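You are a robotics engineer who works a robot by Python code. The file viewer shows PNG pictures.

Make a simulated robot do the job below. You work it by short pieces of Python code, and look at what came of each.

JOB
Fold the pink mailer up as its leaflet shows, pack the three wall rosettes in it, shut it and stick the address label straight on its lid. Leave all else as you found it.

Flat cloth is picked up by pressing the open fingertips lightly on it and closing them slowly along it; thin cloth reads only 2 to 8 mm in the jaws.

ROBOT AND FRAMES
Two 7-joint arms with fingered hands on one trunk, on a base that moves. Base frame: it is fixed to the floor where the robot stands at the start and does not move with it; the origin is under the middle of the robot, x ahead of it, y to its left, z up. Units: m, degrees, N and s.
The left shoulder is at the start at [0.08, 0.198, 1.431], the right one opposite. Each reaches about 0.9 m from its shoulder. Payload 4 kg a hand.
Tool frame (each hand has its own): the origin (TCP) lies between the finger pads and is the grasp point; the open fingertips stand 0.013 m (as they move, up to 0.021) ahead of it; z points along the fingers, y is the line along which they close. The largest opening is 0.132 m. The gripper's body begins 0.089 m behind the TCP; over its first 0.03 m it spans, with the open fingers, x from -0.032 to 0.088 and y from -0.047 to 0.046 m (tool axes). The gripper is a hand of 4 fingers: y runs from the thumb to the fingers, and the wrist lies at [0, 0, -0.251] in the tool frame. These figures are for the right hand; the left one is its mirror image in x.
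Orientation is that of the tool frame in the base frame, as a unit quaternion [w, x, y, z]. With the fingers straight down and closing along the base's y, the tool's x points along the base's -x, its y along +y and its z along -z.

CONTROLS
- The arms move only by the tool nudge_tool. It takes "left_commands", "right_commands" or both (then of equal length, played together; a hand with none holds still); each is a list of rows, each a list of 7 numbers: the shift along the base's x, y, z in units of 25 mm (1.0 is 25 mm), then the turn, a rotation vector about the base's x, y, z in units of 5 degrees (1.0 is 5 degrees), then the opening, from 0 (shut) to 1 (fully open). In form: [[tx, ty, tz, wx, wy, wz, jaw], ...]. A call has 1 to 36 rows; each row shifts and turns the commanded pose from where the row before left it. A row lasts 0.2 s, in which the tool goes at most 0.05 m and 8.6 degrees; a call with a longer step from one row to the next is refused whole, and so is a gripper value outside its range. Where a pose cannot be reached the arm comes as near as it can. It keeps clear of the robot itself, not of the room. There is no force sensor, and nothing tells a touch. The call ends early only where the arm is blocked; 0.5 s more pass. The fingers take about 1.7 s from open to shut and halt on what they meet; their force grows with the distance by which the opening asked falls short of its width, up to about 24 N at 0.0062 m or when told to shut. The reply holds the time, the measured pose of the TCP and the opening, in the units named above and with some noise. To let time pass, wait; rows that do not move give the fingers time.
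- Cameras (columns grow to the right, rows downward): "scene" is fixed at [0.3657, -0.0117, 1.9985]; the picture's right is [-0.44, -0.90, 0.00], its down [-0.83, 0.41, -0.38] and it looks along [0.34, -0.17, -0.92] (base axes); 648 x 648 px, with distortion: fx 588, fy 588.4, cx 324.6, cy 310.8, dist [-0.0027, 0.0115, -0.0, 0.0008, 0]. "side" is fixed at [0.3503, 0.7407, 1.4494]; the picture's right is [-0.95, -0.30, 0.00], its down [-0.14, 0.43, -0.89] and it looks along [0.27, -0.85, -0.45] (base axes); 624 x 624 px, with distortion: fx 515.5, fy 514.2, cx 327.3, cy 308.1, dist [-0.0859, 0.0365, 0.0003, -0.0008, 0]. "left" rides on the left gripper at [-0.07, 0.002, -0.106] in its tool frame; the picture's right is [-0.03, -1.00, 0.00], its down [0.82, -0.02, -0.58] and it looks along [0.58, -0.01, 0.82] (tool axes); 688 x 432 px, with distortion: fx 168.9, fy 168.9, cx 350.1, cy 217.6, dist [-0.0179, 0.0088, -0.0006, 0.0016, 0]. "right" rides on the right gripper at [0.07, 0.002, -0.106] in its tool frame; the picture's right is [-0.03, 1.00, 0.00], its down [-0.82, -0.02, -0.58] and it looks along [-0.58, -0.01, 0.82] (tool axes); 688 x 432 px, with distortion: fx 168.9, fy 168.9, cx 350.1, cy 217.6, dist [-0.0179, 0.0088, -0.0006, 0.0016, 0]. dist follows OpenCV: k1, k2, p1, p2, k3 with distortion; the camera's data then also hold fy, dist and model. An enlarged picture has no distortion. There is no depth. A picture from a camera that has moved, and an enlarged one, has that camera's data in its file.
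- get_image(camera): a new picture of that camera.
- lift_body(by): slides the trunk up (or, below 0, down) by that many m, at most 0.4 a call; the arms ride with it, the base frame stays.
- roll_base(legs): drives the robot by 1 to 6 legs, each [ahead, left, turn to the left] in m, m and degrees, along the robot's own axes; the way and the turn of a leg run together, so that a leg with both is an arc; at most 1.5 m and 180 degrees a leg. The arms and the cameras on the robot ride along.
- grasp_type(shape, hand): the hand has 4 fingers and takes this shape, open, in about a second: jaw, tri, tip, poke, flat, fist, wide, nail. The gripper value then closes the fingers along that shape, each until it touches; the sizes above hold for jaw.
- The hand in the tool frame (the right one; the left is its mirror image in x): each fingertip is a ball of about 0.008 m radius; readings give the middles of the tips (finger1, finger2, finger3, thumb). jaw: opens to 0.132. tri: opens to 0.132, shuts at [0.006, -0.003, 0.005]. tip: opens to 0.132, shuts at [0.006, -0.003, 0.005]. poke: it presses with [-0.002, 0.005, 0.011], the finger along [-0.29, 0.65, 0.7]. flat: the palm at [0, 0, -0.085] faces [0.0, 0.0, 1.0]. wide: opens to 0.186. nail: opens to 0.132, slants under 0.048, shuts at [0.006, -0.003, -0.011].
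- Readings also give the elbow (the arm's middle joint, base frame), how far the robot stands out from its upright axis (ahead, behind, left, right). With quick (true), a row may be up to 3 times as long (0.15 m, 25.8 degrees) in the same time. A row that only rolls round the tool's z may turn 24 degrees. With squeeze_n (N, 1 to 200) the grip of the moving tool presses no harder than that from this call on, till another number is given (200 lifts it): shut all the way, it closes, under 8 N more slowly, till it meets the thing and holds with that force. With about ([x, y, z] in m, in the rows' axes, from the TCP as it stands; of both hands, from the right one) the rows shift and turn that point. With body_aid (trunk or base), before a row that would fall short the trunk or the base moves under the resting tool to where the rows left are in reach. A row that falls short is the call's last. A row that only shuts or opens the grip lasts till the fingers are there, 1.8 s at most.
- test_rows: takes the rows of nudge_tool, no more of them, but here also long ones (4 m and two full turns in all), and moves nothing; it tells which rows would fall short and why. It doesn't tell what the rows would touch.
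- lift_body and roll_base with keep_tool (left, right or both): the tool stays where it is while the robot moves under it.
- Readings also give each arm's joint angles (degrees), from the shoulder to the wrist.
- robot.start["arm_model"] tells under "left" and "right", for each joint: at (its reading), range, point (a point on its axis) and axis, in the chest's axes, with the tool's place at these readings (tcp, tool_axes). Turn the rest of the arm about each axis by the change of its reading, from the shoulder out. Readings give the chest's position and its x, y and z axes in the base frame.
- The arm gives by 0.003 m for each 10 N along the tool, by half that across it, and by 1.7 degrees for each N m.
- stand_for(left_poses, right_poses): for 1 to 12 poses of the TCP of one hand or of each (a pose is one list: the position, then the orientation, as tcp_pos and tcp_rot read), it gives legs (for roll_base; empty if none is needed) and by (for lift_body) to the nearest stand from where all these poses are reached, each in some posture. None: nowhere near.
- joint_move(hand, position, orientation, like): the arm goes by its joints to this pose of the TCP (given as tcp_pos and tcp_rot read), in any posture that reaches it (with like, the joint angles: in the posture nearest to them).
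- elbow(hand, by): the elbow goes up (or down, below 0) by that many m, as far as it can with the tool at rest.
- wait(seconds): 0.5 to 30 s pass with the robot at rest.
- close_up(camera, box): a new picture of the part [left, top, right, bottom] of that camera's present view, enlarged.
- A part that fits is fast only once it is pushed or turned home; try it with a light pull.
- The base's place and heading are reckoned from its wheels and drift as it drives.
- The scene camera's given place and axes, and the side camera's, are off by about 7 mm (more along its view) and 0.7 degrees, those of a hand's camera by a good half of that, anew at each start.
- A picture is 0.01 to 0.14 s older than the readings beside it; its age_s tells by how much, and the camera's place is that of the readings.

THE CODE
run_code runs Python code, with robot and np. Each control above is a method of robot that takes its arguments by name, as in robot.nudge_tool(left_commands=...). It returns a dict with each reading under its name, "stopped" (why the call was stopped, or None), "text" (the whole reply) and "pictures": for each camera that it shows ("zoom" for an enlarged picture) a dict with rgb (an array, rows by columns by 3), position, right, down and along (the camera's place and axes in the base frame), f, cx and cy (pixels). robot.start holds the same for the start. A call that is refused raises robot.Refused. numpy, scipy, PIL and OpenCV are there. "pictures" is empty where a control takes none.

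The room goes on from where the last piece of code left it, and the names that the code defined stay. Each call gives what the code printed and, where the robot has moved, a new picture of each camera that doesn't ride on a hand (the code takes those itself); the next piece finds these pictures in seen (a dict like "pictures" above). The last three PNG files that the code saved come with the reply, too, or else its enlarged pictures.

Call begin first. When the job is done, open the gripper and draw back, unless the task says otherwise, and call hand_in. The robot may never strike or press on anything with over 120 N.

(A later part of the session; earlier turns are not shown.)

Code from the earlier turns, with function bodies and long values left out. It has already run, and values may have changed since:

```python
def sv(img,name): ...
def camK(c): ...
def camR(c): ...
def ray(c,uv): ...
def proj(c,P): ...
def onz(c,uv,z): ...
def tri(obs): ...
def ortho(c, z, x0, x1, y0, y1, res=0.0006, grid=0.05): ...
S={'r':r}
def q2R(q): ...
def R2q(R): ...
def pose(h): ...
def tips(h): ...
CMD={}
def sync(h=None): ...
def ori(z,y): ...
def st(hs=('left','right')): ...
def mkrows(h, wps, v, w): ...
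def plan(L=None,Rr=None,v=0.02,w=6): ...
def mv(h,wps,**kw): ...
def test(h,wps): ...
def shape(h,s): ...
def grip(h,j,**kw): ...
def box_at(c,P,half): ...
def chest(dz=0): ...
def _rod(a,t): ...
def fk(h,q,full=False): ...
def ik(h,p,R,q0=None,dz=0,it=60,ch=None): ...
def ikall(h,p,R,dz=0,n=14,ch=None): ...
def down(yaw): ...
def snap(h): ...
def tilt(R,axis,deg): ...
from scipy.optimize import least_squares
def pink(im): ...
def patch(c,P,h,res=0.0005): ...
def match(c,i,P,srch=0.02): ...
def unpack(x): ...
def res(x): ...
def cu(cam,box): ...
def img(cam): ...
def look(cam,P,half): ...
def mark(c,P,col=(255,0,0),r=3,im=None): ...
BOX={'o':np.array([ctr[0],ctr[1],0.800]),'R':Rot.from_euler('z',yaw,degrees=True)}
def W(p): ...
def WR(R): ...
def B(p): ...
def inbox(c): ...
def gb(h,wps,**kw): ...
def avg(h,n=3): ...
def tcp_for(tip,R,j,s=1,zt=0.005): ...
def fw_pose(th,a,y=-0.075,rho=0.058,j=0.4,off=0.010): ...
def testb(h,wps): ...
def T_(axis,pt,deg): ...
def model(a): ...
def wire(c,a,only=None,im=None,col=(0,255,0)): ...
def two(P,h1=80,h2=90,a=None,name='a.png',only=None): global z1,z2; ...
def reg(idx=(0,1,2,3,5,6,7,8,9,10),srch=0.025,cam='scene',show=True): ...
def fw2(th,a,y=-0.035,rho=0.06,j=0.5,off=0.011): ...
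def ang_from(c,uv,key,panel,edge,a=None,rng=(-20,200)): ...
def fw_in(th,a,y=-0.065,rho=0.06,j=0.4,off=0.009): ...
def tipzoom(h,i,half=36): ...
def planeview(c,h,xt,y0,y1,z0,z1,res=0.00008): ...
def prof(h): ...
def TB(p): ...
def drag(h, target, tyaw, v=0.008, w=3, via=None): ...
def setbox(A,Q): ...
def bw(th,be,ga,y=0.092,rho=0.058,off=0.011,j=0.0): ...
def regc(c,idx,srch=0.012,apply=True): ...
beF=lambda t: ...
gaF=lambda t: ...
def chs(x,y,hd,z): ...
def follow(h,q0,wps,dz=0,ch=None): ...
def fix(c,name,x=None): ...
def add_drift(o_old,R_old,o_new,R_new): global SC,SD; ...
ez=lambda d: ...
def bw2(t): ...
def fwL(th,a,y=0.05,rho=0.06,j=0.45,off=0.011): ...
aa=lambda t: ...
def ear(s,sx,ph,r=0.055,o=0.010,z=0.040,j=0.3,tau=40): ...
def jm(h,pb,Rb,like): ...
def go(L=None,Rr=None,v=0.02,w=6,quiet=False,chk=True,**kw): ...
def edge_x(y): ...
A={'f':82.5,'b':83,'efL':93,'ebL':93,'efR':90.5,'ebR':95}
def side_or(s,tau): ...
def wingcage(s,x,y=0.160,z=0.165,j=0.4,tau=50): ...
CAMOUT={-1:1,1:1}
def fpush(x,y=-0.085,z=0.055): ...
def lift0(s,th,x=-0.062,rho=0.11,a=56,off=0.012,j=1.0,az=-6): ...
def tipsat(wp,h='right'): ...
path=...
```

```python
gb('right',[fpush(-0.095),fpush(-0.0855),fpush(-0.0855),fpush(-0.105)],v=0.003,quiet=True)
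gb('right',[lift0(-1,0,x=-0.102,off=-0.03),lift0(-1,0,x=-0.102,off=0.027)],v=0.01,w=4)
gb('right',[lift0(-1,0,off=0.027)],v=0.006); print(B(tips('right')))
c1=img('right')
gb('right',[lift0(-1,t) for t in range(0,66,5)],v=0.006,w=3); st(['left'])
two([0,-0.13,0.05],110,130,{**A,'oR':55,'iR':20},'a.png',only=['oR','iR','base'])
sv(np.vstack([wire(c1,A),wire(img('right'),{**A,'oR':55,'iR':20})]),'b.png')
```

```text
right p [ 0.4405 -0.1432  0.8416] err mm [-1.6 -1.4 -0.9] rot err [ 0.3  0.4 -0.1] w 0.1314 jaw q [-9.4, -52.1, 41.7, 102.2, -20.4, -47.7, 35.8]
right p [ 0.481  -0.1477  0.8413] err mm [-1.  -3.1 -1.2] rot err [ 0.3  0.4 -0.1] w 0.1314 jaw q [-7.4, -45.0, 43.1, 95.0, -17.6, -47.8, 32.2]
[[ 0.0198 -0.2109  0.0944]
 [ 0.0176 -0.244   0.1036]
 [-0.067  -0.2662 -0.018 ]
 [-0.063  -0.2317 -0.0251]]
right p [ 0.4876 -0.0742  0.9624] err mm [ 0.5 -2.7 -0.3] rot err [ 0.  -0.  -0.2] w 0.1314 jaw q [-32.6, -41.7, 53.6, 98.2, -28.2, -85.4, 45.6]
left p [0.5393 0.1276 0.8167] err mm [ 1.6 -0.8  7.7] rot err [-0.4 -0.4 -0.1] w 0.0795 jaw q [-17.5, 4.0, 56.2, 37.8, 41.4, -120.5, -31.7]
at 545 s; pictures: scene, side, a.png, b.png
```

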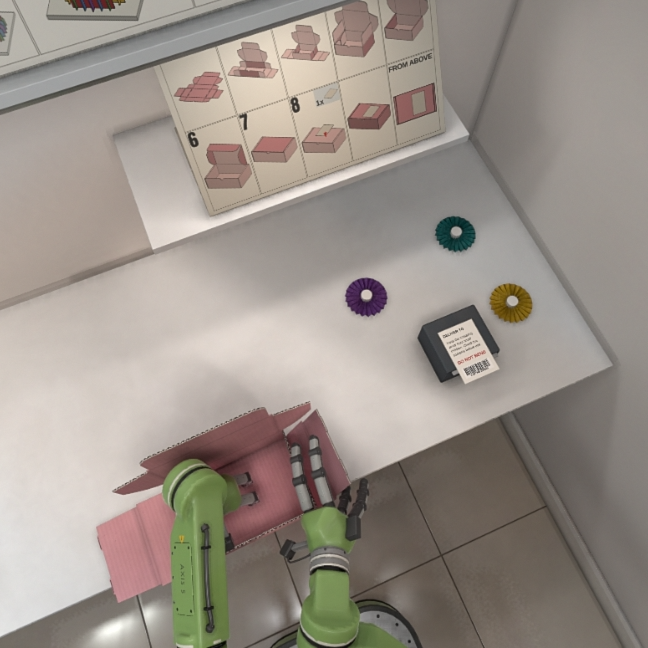

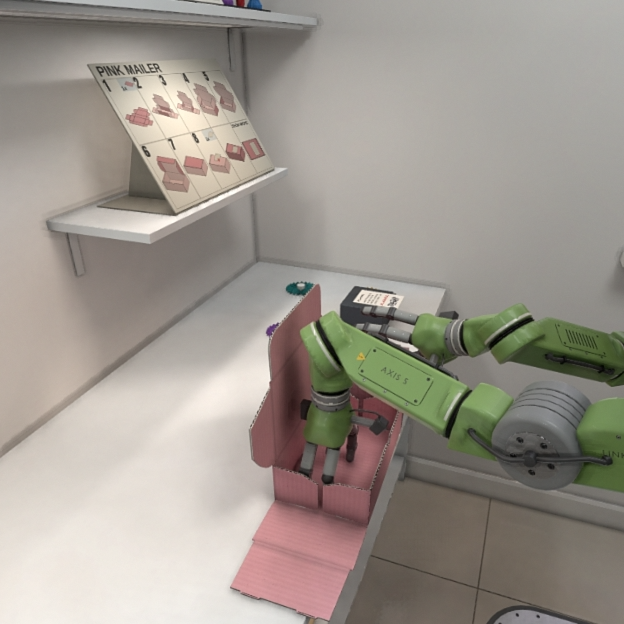

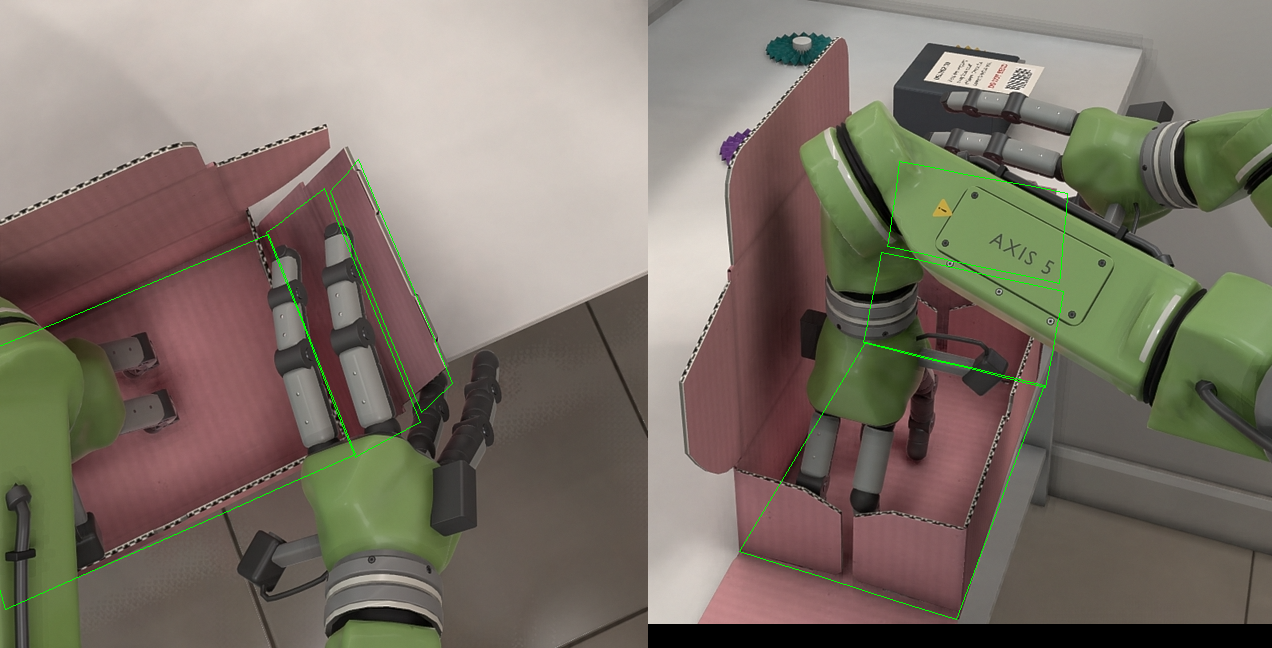

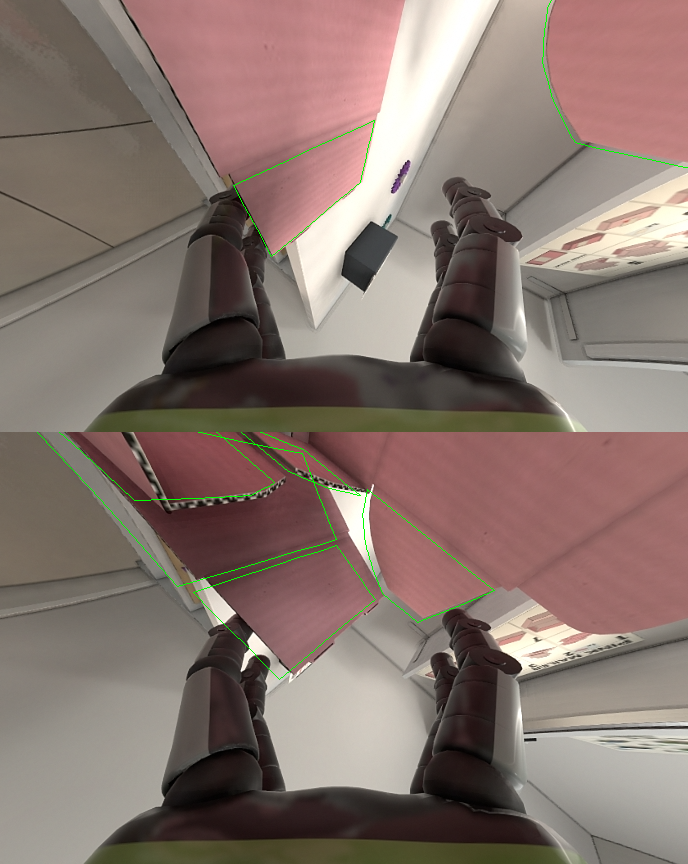

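```python
gb('right',[lift0(-1,t) for t in (55,45,35,25,15)]+[lift0(-1,15,x=-0.105)],v=0.008,w=4)
z1=look('scene',W([0,0,0.03]),150); z2=look('side',W([0,0,0.03]),150)
sv(np.hstack([z1['rgb'],np.vstack([z2['rgb'],np.zeros((24,624,3),np.uint8)])]),'a.png'); c=img('right'); sv(c['rgb'],'b.png')
```

```text
right p [ 0.4394 -0.137   0.8871] err mm [-0.1 -0.8  0.5] rot err [-0.   0.  -0.2] w 0.1309 jaw q [-14.5, -54.3, 44.8, 105.2, -24.1, -55.5, 40.0]
at 550 s; pictures: scene, side, a.png, b.png
```

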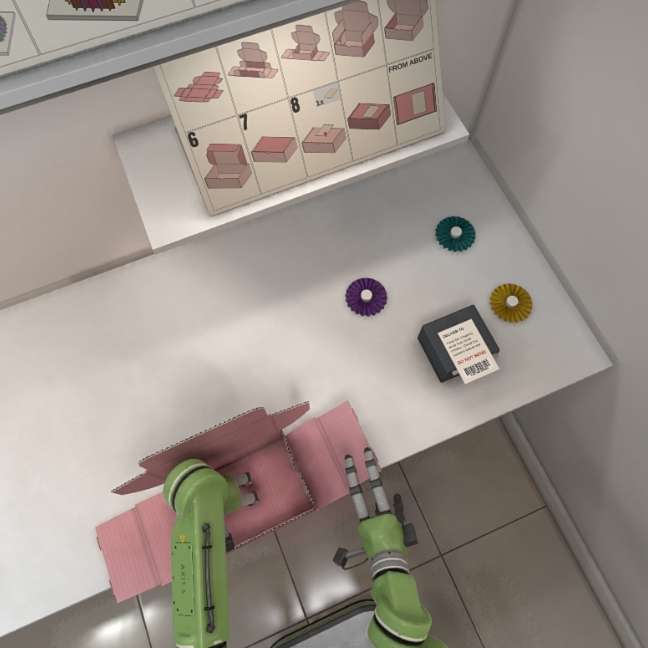

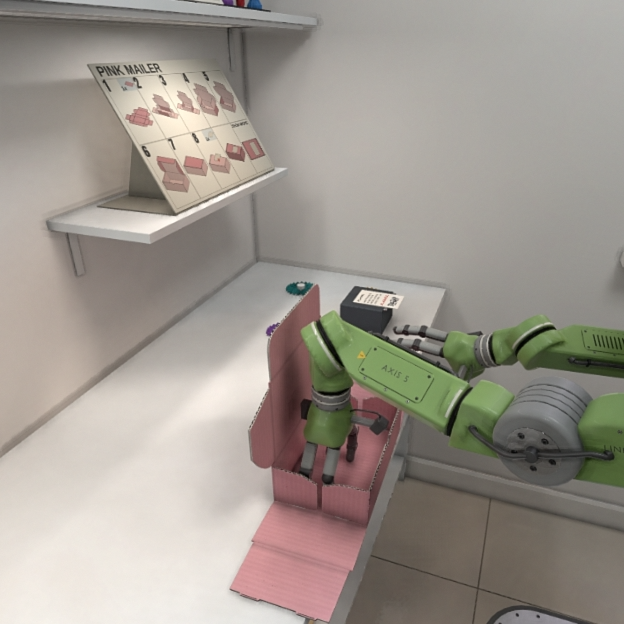

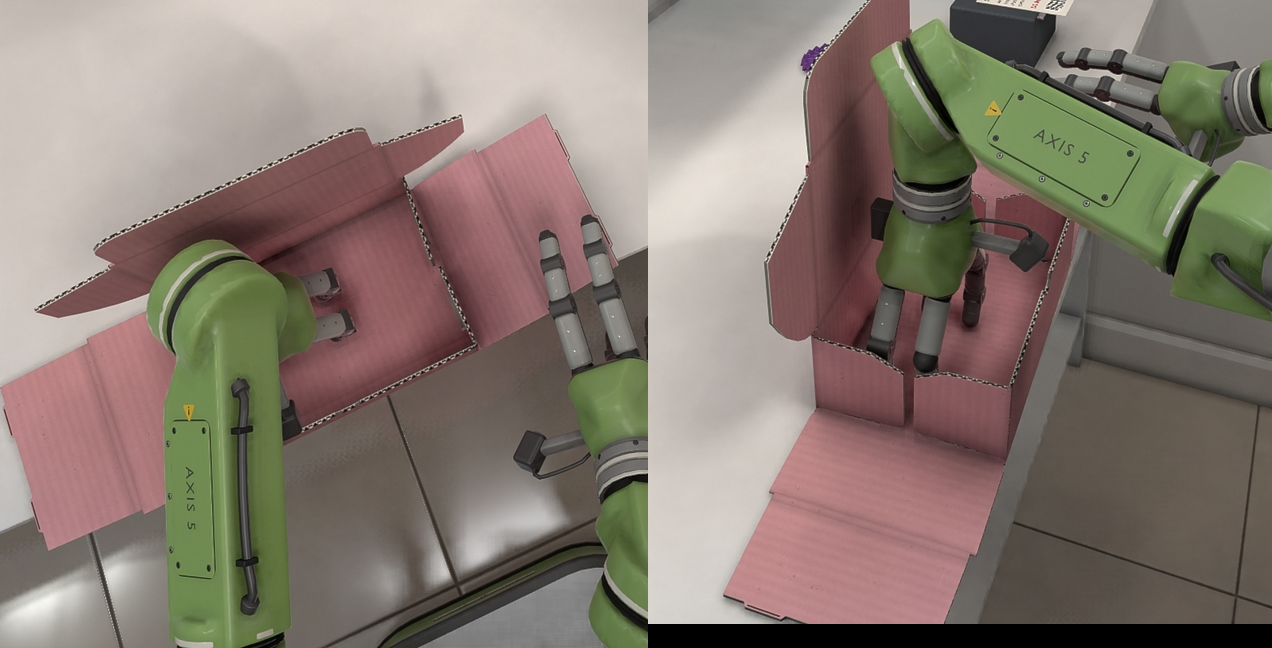

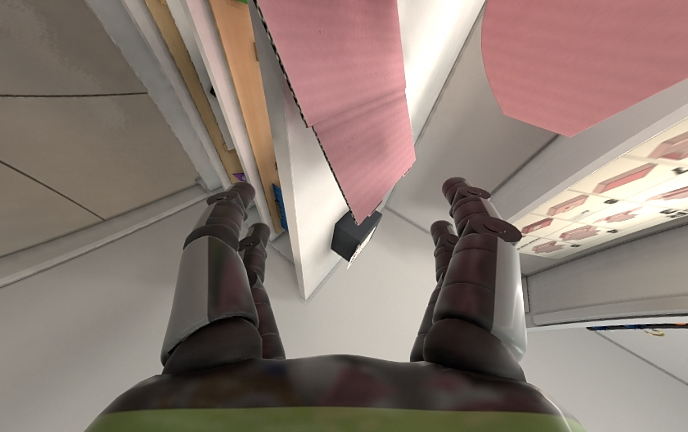

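```python
def fit(obs,keys,A,pose_=True):
    o0=BOX['o'].copy();R0=BOX['R']
    def f(x):
        a={**A,**dict(zip(keys,x[3:]))};m=model(a);R=R0*ez(x[2] if pose_ else 0);o=o0+(np.r_[x[:2]/1000,0] if pose_ else 0)
        r=[(proj(c,o+R.apply(m[p][i]))[0]-uv) for c,p,i,uv in obs]
        return np.r_[np.ravel(r),0.01*(x[3:]-np.array([A.get(k,0) for k in keys])),0.001*x[:3]]
    s=least_squares(f,np.r_[0,0,0,[A.get(k,0) for k in keys]],loss='soft_l1',f_scale=2)
    if pose_: BOX['o']=o0+np.r_[s.x[:2]/1000,0]; BOX['R']=R0*ez(s.x[2])
    A.update({k:round(float(v),1) for k,v in zip(keys,s.x[3:])})
    print('box',BOX['o'],np.degrees(BOX['R'].as_rotvec()[2]).round(2),{k:A[k] for k in keys},'res',np.round(np.linalg.norm(s.fun[:2*len(obs)].reshape(-1,2),axis=1),1))
obs=[(z1,'iL',2,(1,385)),(z1,'iL',1,(48,549)),(z1,'oL',2,(88,337)),(z1,'oR',0,(480,348)),(z1,'oR',2,(474,149)),(z1,'iR',2,(546,114)),(z1,'b',1,(404,178)),(z1,'f',1,(475,345)),(z1,'wR',5,(463,118)),(z1,'wL',5,(36,312)),
(z2,'iL',2,(76,596)),(z2,'oL',2,(121,493)),(z2,'oL',1,(327,556)),(z2,'wL',5,(118,262)),(z2,'f',2,(363,387)),(z2,'b',2,(167,337))]
A.update(oR=25,iR=10)
fit(obs,['f','b','l','oR','iR'],A)
two([0,-0.03,0.03],130,130,A,'a.png'); sv(wire(c,A),'b.png')
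```

```text
box [0.5297 0.0897 0.8   ] -1.85 {'f': 87.9, 'b': 91.7, 'l': -1.8, 'oR': 32.8, 'iR': 2.3} res [2.  0.7 1.6 1.8 0.  0.5 0.3 1.7 1.  1.3 1.8 2.4 1.1 1.5 0.7 1.2]
at 550 s; pictures: a.png, b.png
```

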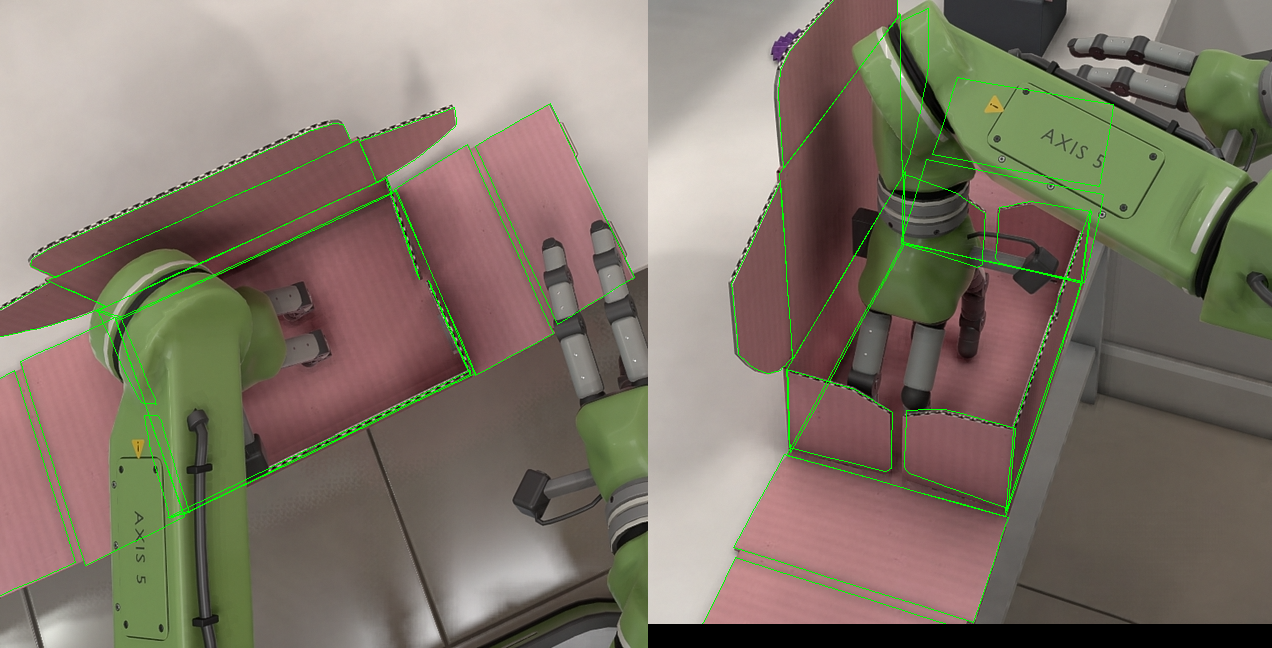

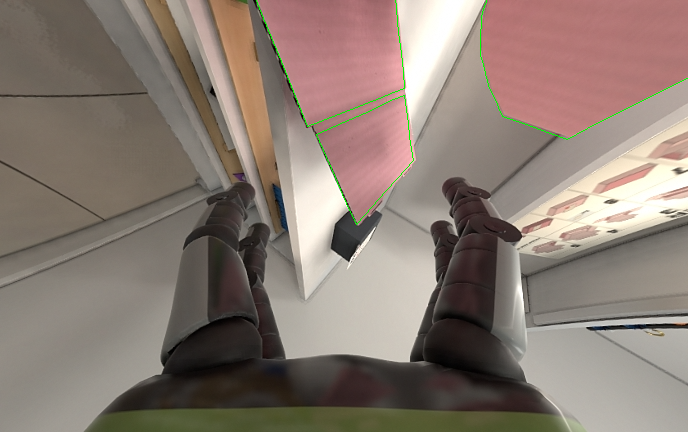

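```python
def inner_tip(th,al,r,off=0.0095):
    t=np.radians(th);a=np.radians(al);m=(t+a)/2
    h2=np.array([0.1185,0.0017])+0.077*np.array([np.cos(t),np.sin(t)])+0.0062*np.array([np.cos(m),np.sin(m)])
    return h2+r*np.array([np.cos(a),np.sin(a)])+off*np.array([np.sin(a),-np.cos(a)])
def roll_wp(s,ti,tau,j,x=-0.003):
    R=side_or(s,tau); sep=0.132*j+0.014; t=np.radians(tau)
    mid=ti+sep/2*np.array([np.cos(t),-np.sin(t)])
    return (np.array([x,s*mid[0],mid[1]])-R.apply([0,0,0.005]),R,float(j))
def rollA(s,th,al,r,tau,j,off=0.0095): return roll_wp(s,inner_tip(th,al,r,off),tau,j)
def rollB(s,al,r,zo,uo=0.1285,th=90):
    ti=inner_tip(th,al,r); d=np.array([uo,zo])-ti
    return roll_wp(s,ti,np.degrees(np.arctan2(-d[1],d[0])),max(0,(np.linalg.norm(d)-0.014)/0.132))
def stage1(s): return [rollA(s,*v) for v in [(33,35,0.072,60,0.15),(40,48,0.069,60,0.15),(46,58,0.066,60,0.15),(52,68,0.064,60,0.2),(59,77,0.062,60,0.28),(66,85,0.060,59,0.36),(73,93,0.059,58,0.44),(80,100,0.058,57,0.5),(86,108,0.058,56,0.5),(90,115,0.058,54,0.5),(90.5,125,0.058,51,0.5),(90.5,135,0.058,47,0.5)]]
def stage2(s): return [rollA(s,90.5,145,0.058,42,0.5),rollA(s,90.5,155,0.058,37,0.5),rollB(s,167,0.058,0.063),rollB(s,180,0.058,0.058),rollB(s,190,0.058,0.055),rollB(s,200,0.057,0.052),rollB(s,212,0.056,0.049),rollB(s,225,0.054,0.046)]
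def stage3(s): return [rollB(s,237,0.051,0.044),rollB(s,248,0.048,0.041),rollB(s,259,0.046,0.038),rollB(s,270,0.044,0.036)]
for wp in stage1(-1)[::3]+stage2(-1)+stage3(-1): print(wp[0].round(4),round(float(np.degrees(np.arccos(-wp[1].apply([0,0,1])[2]))),1),round(wp[2],3))
pre=roll_wp(-1,np.array([0.285,0.072]),60,0.15)
route=[(B(CMD['right'][0])+[-0.005,0.02,0.07],None,0.6),([-0.07,-0.17,0.16],tilt(down(-85),'y',-30),0.3),([-0.025,-0.19,0.15],tilt(down(-70),'y',-5),0.15),([-0.005,-0.27,0.15],tilt(down(-20),'x',10),0.15),([-0.003,-0.31,0.12],side_or(-1,45),0.15),pre]
print(testb('right',route+stage1(-1)+stage2(-1)+stage3(-1)))
print(follow('right',S['r']['right_joint angles'],route+stage1(-1)[::4]+stage2(-1)[::3]+stage3(-1)[-1:]))
```

```text
[-0.003  -0.2654  0.0685] 60.0 0.15
[-0.003  -0.2162  0.1085] 60.0 0.2
[-0.003  -0.1715  0.113 ] 58.0 0.44
[-0.003  -0.1288  0.1119] 54.0 0.5
[-0.003  -0.106   0.1022] 42.0 0.5
[-0.003  -0.1009  0.097 ] 37.0 0.5
[-0.003  -0.097   0.0887] 32.1 0.504
[-0.003  -0.0945  0.0798] 25.5 0.502
[-0.003  -0.0935  0.0732] 20.1 0.487
[-0.003  -0.0939  0.0667] 15.3 0.459
[-0.003  -0.0953  0.0595] 9.3 0.416
[-0.003  -0.0985  0.0528] 3.4 0.354
[-0.003  -0.1025  0.0484] 1.3 0.286
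[-0.003  -0.1068  0.045 ] 2.8 0.219
[-0.003  -0.1111  0.042 ] 3.4 0.154
[-0.003  -0.1154  0.0403] 2.9 0.089
every row is in reach
Traceback (most recent call last):
  File "code78", line 21, in <module>
    print(follow('right',S['r']['right_joint angles'],route+stage1(-1)[::4]+stage2(-1)[::3]+stage3(-1)[-1:]))
          ~~~~~~^^^^^^^^^^^^^^^^^^^^^^^^^^^^^^^^^^^^^^^^^^^^^^^^^^^^^^^^^^^^^^^^^^^^^^^^^^^^^^^^^^^^^^^^^^^^
  File "code39", line 6, in follow
    q,e,pts=ik(h,W(wp[0]),WR(wp[1]),q,dz,ch=ch); out.append((np.round(q).astype(int).tolist(),round(float(e*1000),1)))
                          ~~^^^^^^^
  File "code17", line 13, in WR
    def WR(R): return BOX['R']*R
                      ~~~~~~~~^~
IndexError: Index out of bounds (axis 0)
at 550 s; pictures: scene, side
```

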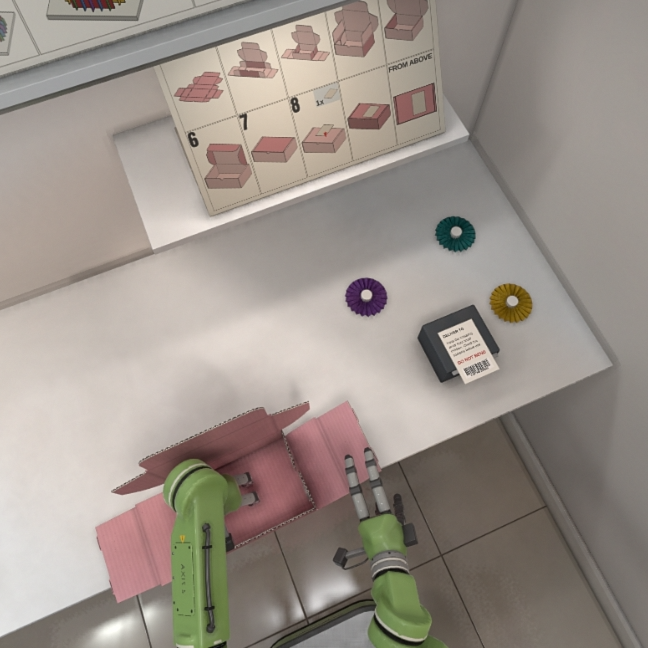

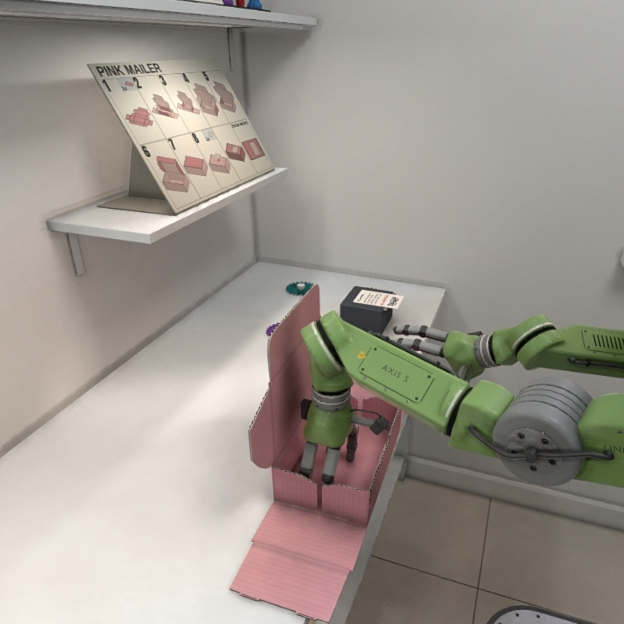

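```python
route[0]=(route[0][0],None,1.0)
gb('right',route[:3],v=0.012,w=4)
gb('right',route[3:],v=0.012,w=5); print(B(tips('right')))
c1=img('right')
gb('right',stage1(-1)[:8],v=0.005,w=3); st(['left'])
two([0,-0.10,0.07],100,110,{**A,'oR':80,'iR':20},'a.png',only=['oR','iR','base'])
sv(np.vstack([wire(c1,A),wire(img('right'),{**A,'oR':80,'iR':20})]),'b.png')
```

```text
right p [ 0.4969 -0.1003  0.9496] err mm [-1.7 -0.9 -0.4] rot err [-0.   0.2 -0.5] w 0.0167 jaw q [-2.5, -16.1, 86.1, 46.1, 57.4, -144.8, 38.7]
right p [ 0.5168 -0.2082  0.8603] err mm [-0.3 -0.4  0.4] rot err [-0.3 -0.1 -0.1] w 0.0186 jaw q [33.2, 41.3, 17.3, 15.1, 103.2, -140.5, -69.2]
[[-0.0214 -0.2848  0.0733]
 [ 0.0143 -0.2858  0.0722]
 [ 0.0144 -0.3023  0.0413]
 [-0.0215 -0.3025  0.042 ]]
right p [ 0.5214 -0.0679  0.9099] err mm [-0.3 -0.6 -1.8] rot err [-0.  -0.1 -0.2] w 0.066 jaw q [18.9, 5.3, 59.8, 24.7, 106.1, -136.0, -50.8]
left p [0.5378 0.1277 0.8176] err mm [ 0.1 -0.7  8.6] rot err [-0.  -0.3 -0.1] w 0.0798 jaw q [-17.6, 3.8, 55.8, 36.9, 39.8, -118.2, -32.9]
at 570 s; pictures: scene, side, a.png, b.png
```

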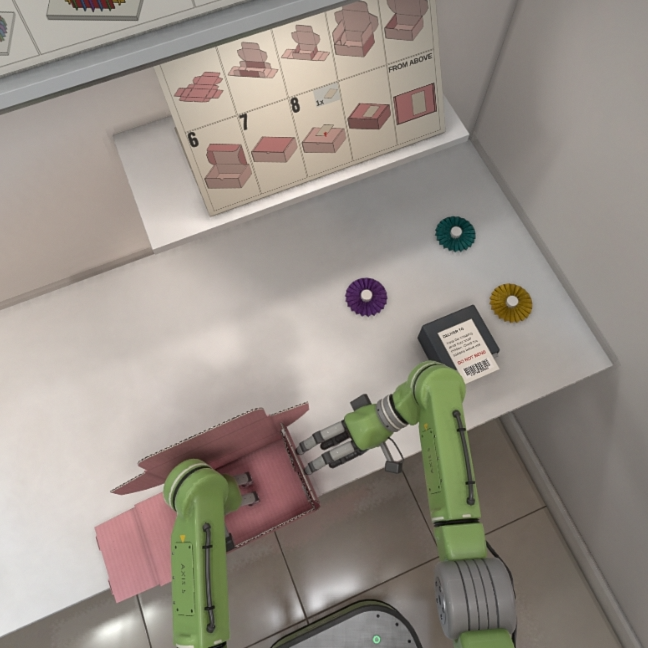

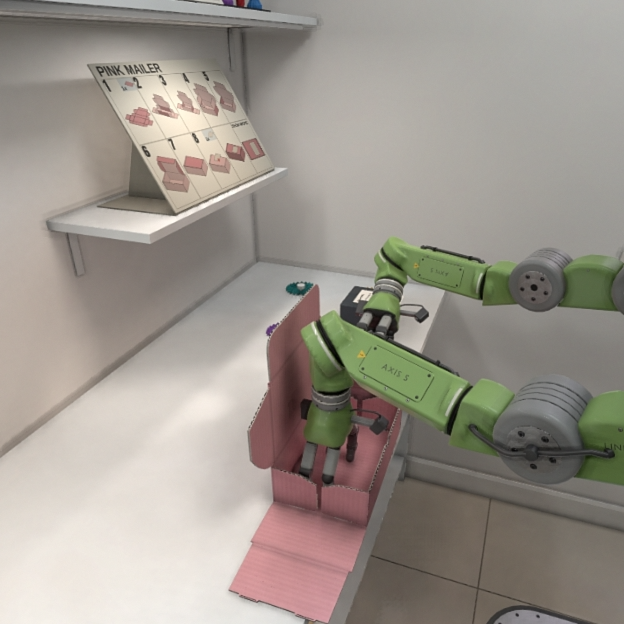

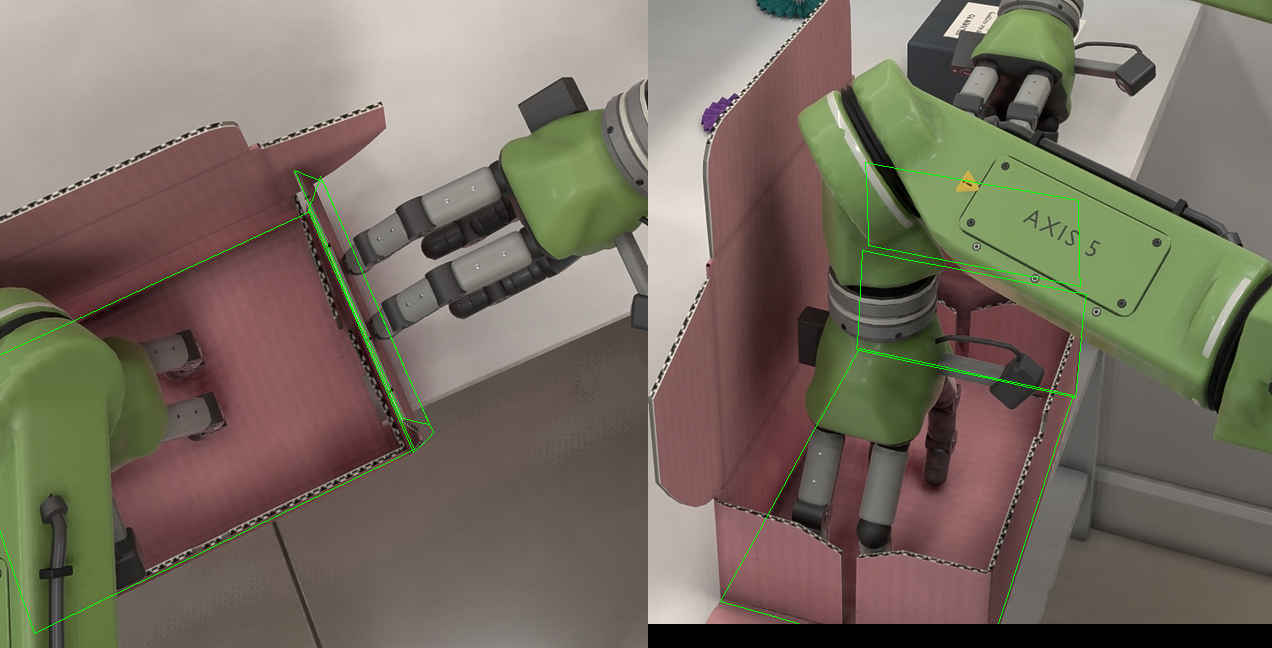

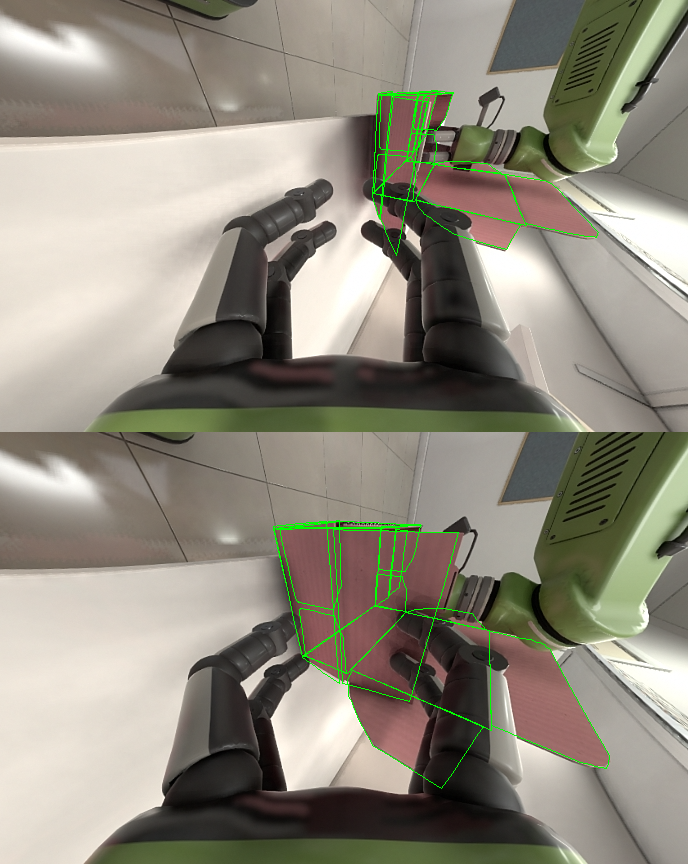

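```python
gb('right',stage1(-1)[8:]+stage2(-1)[:4],v=0.004,w=3); st(['left']); print(B(tips('right')))
two([0,-0.08,0.07],90,110,{**A,'oR':90,'iR':90},'a.png',only=['oR','iR','base'])
sv(np.vstack([wire(img('left'),{**A,'oR':90,'iR':90},only=['oR','iR']),wire(img('right'),{**A,'oR':90,'iR':90},only=['oR','iR'])]),'b.png')
```

```text
right p [ 0.5233 -0.0045  0.8784] err mm [-0.4  0.1 -1.4] rot err [ 0.  -0.1 -0.3] w 0.0663 jaw q [-0.9, -4.4, 66.0, 41.7, 71.6, -127.6, -39.3]
left p [0.5378 0.1278 0.8175] err mm [ 0.1 -0.6  8.5] rot err [-0.4 -0.4 -0.1] w 0.0794 jaw q [-17.5, 3.7, 56.4, 36.9, 40.4, -118.9, -32.6]
[[-0.0216 -0.0547  0.0921]
 [ 0.0145 -0.0543  0.0918]
 [ 0.0143 -0.1292  0.0555]
 [-0.0216 -0.1296  0.0557]]
at 575 s; pictures: scene, side, a.png, b.png
```

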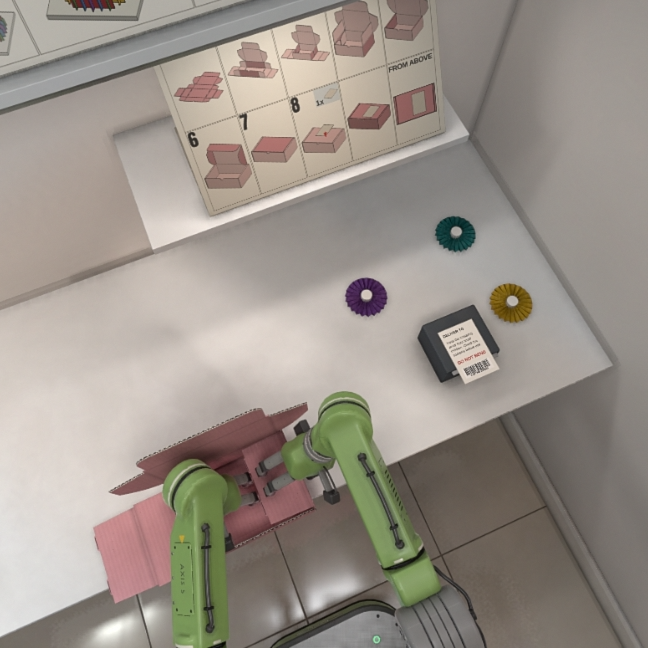

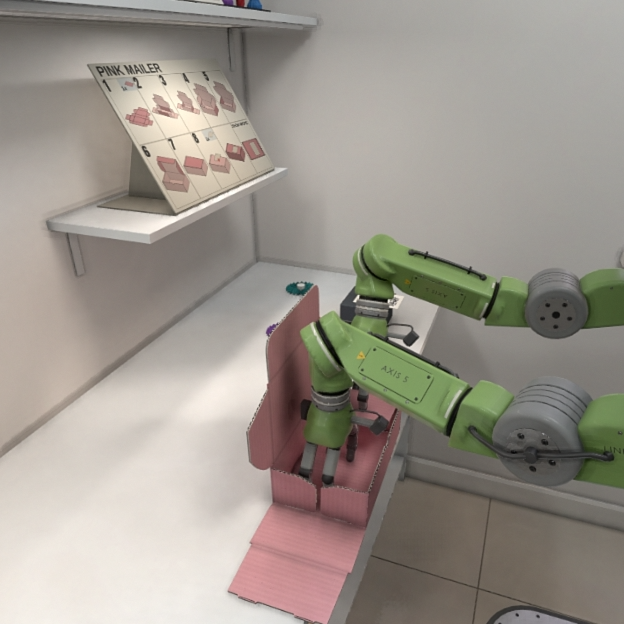

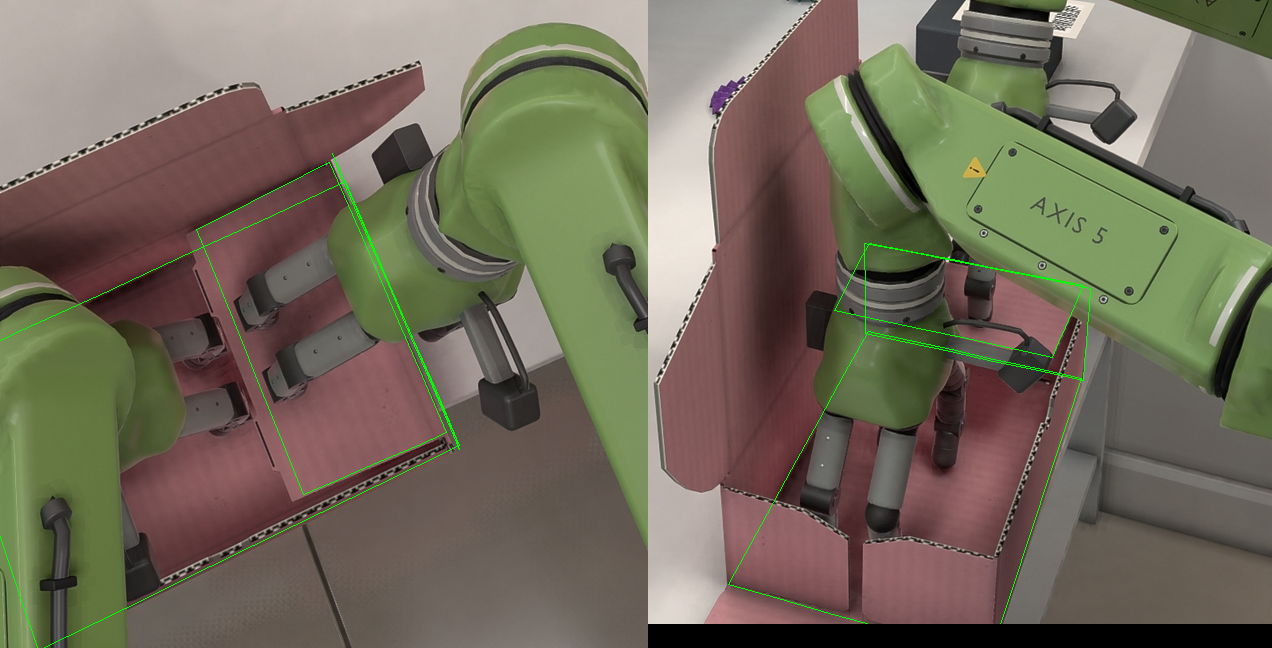

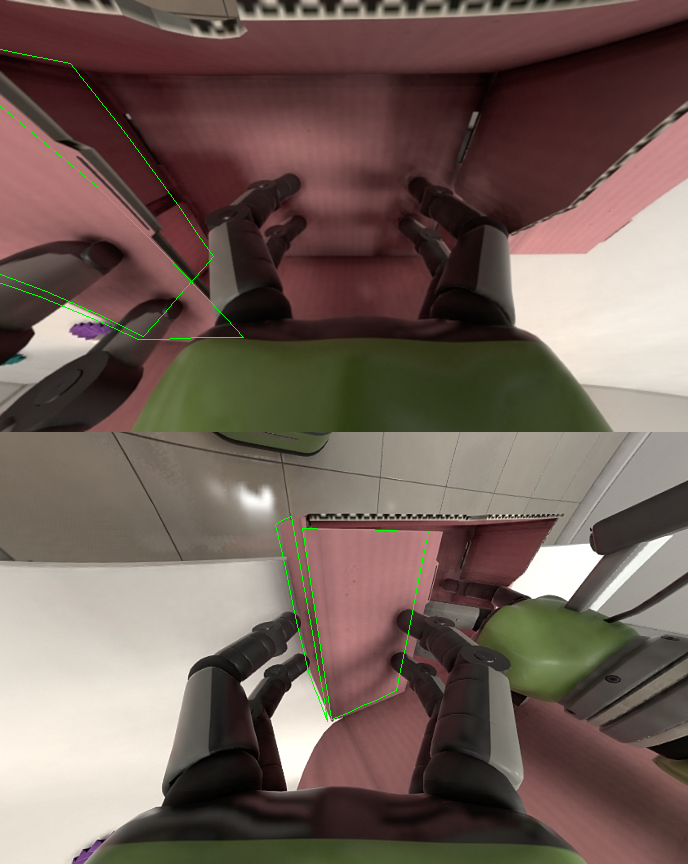

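```python
z1=look('scene',W([0,0.05,0.03]),125); z2=look('side',W([0,0.15,0.03]),125)
sv(np.hstack([z1['rgb'],np.vstack([z2['rgb'],np.zeros((24,624,3),np.uint8)])]),'a.png')
z3=look('scene',W([0,-0.04,0.07]),54); sv(z3['rgb'],'b.png')
c=img('right'); z4=cu('right',[250,60,569,260]); sv(z4['rgb'],'c.png')
```

```text
at 575 s; pictures: a.png, b.png, c.png
```

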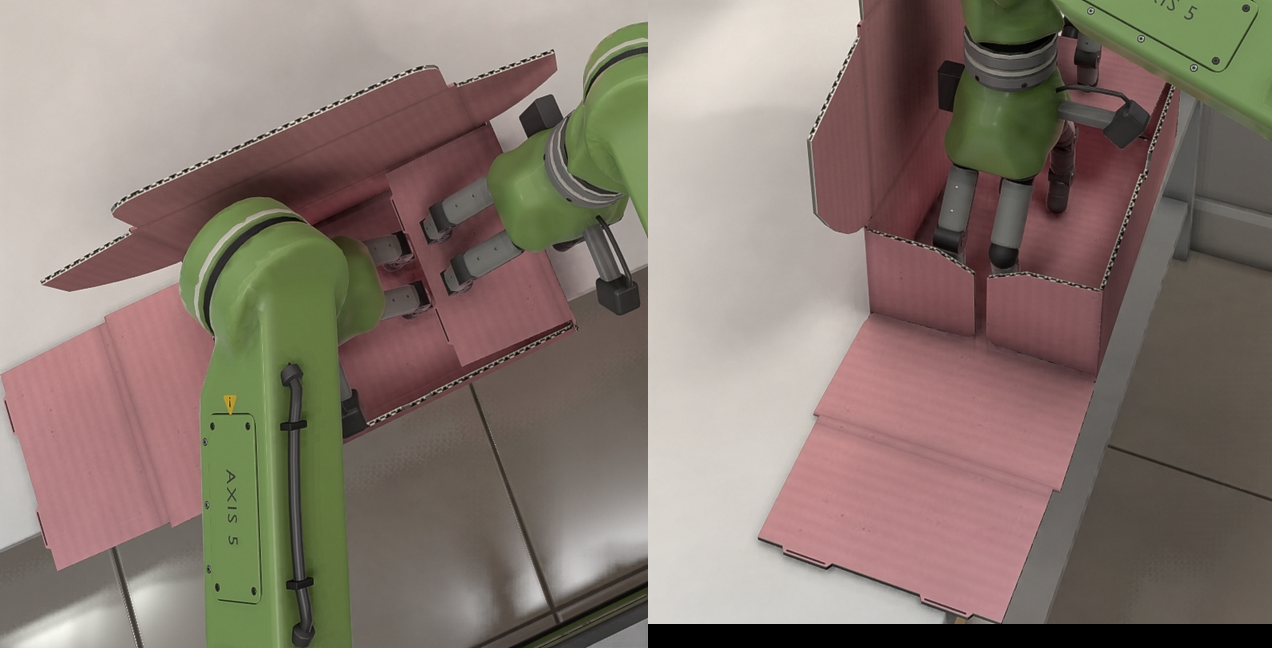

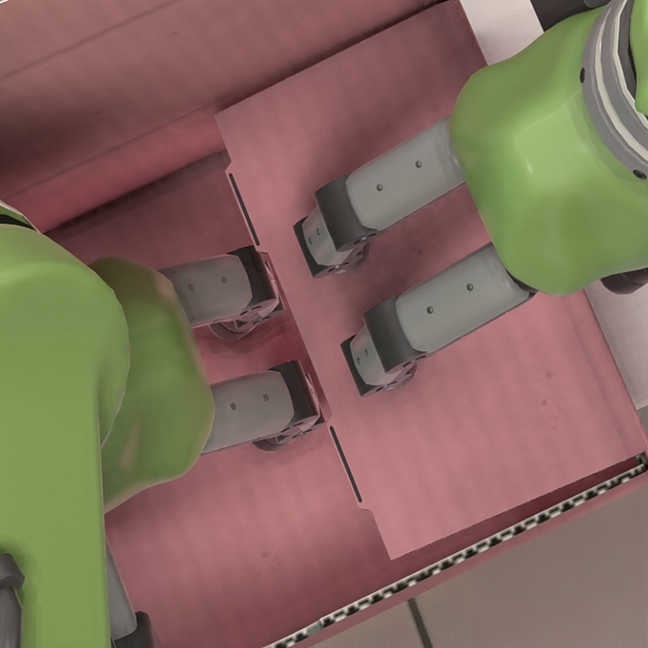

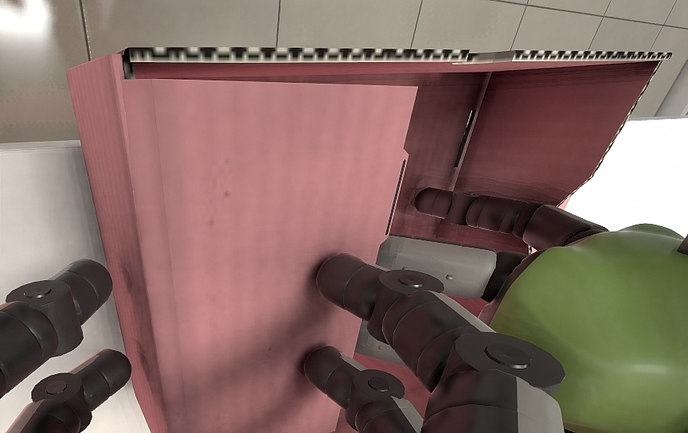

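```python
A.update(oR=91,iR=90)
obs=[(z1,'iL',2,(1,374)),(z1,'iL',1,(58,570)),(z1,'oL',2,(105,316)),(z1,'oL',1,(172,527)),(z2,'iL',2,(110,539)),(z2,'iL',1,(355,621)),(z2,'oL',2,(165,414)),(z2,'oL',1,(413,491)),
(z3,'iR',2,(215,113)),(z3,'iR',1,(392,558)),(z4,'iR',1,(418,87)),(z4,'oR',1,(112,56))]
fit(obs,['oR','iR'],A)
print(B(tips('right'))); print(B(tips('left'))); print(B(pose('left')[0]))
print('knuckle',B(onz(z3,(320,410),0.86)),B(onz(z3,(280,285),0.86)))
```

```text
box [0.5301 0.0929 0.8   ] -1.84 {'oR': 91.4, 'iR': 84.1} res [1.  0.7 0.4 0.8 0.7 3.  1.7 1.4 3.1 4.  0.6 5.5]
[[-0.0218 -0.0579  0.0921]
 [ 0.0143 -0.0575  0.0918]
 [ 0.014  -0.1324  0.0555]
 [-0.0219 -0.1328  0.0557]]
[[-0.0132 -0.0125  0.0122]
 [ 0.0227 -0.0137  0.0124]
 [ 0.0261  0.0808  0.0118]
 [-0.0095  0.0839  0.0123]]
[0.0066 0.0351 0.0175]
knuckle [-0.0209 -0.0311  0.06  ] [ 0.0183 -0.0339  0.06  ]
at 575 s; pictures: none, as the robot has not moved
```

```python
gb('right',stage2(-1)[3:],v=0.004,w=3); st(['left']); print(B(tips('right')))
z3=look('scene',W([0,-0.06,0.05]),70); a=wire(z3,{**A,'oR':90,'iR':135},only=['oR','iR','base']); sv(a,'a.png')
sv(np.vstack([wire(img('left'),{**A,'oR':90,'iR':135},only=['oR','iR']),wire(cu('right',[200,40,519,240]),{**A,'oR':90,'iR':135},only=['oR','iR'])]),'b.png')
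```

```text
right p [ 0.5231 -0.0057  0.8535] err mm [-0.8 -0.3  0.7] rot err [-0.3  0.1 -0.1] w 0.0424 jaw q [-12.4, -1.4, 62.7, 41.8, 49.0, -128.3, -32.5]
left p [0.5389 0.1271 0.8179] err mm [ 1.2 -1.3  8.9] rot err [-0.2 -0.5 -0.1] w 0.08 jaw q [-17.6, 3.7, 56.4, 36.9, 40.3, -118.9, -32.6]
[[-0.0216 -0.0704  0.0514]
 [ 0.015  -0.0698  0.0517]
 [ 0.0147 -0.1248  0.047 ]
 [-0.0219 -0.1247  0.0482]]
at 578 s; pictures: scene, side, a.png, b.png
```

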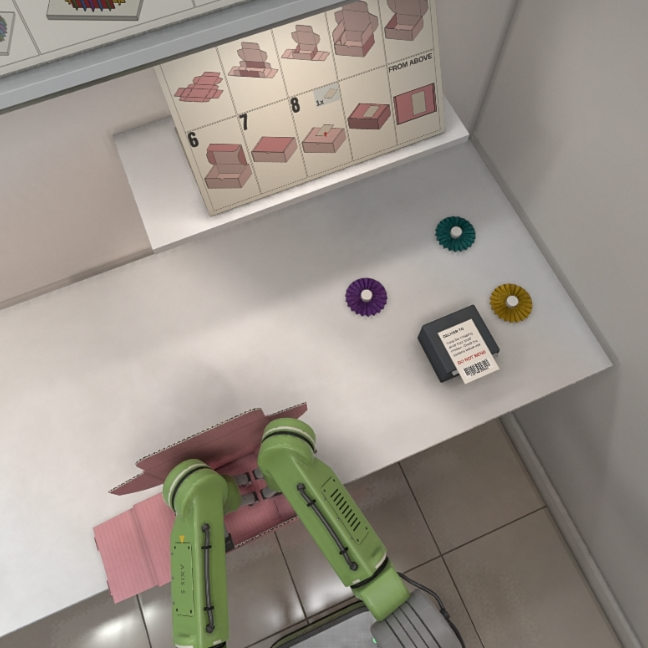

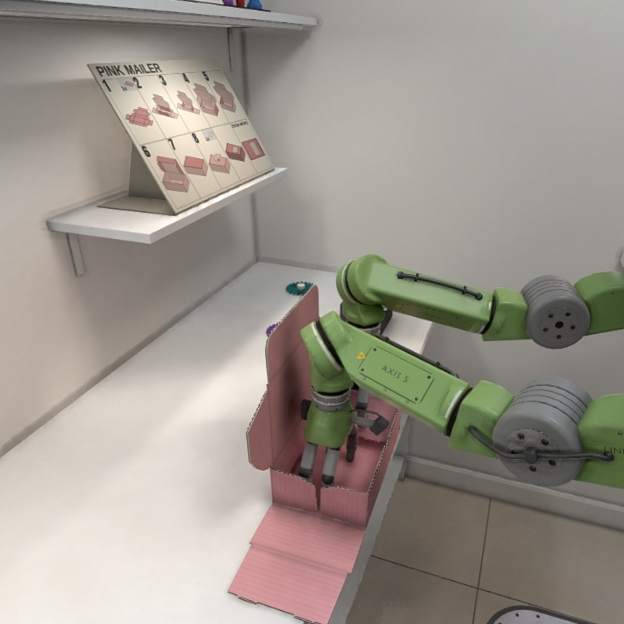

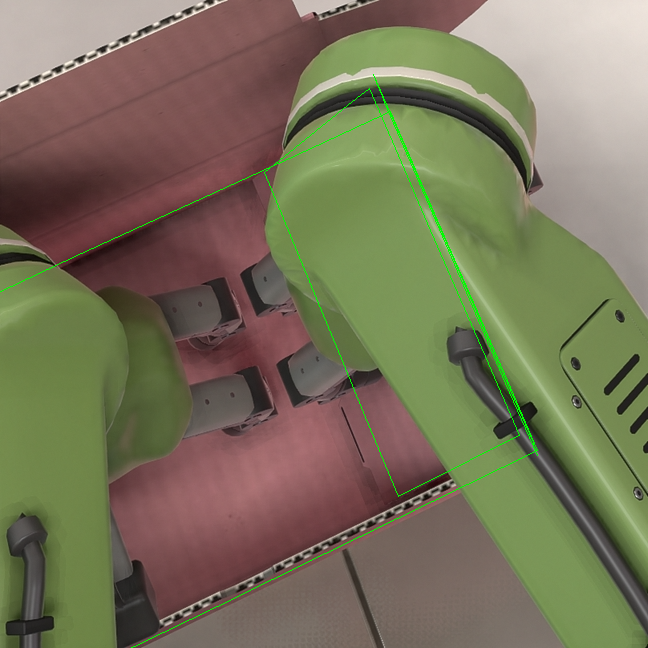

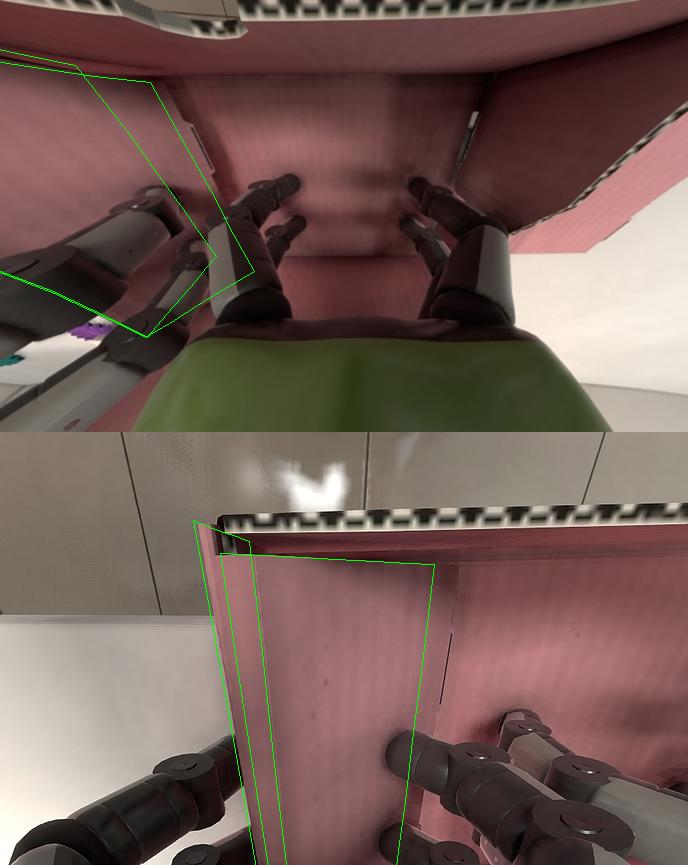

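```python
gb('right',stage3(-1)[:3],v=0.003,w=3); print(B(tips('right')))
a=cu('left',[0,30,319,230])['rgb']
gb('right',stage3(-1)[3:],v=0.003,w=3); print(B(tips('right')))
b=cu('left',[0,30,319,230])['rgb']
c=cu('right',[200,40,519,240])['rgb']
sv(np.clip(np.vstack([a,b,c])*1.4,0,255),'b.png')
```

```text
right p [ 0.5247 -0.0174  0.8446] err mm [1.2 0.6 2.6] rot err [-0.1 -0.1 -0.1] w 0.0239 jaw q [-14.5, 0.1, 60.5, 41.3, 42.3, -128.3, -31.8]
[[-0.0196 -0.0919  0.0411]
 [ 0.0163 -0.0928  0.0396]
 [ 0.0163 -0.1258  0.0426]
 [-0.0201 -0.1249  0.0415]]
right p [ 0.5243 -0.0201  0.8439] err mm [0.9 2.3 3.6] rot err [-0.2 -0.6 -0.2] w 0.0242 jaw q [-13.8, -0.7, 60.6, 42.2, 42.4, -127.7, -32.8]
[[-0.0199 -0.0963  0.04  ]
 [ 0.0155 -0.0967  0.0392]
 [ 0.0165 -0.1271  0.0423]
 [-0.0197 -0.1271  0.0415]]
at 580 s; pictures: scene, side, b.png
```

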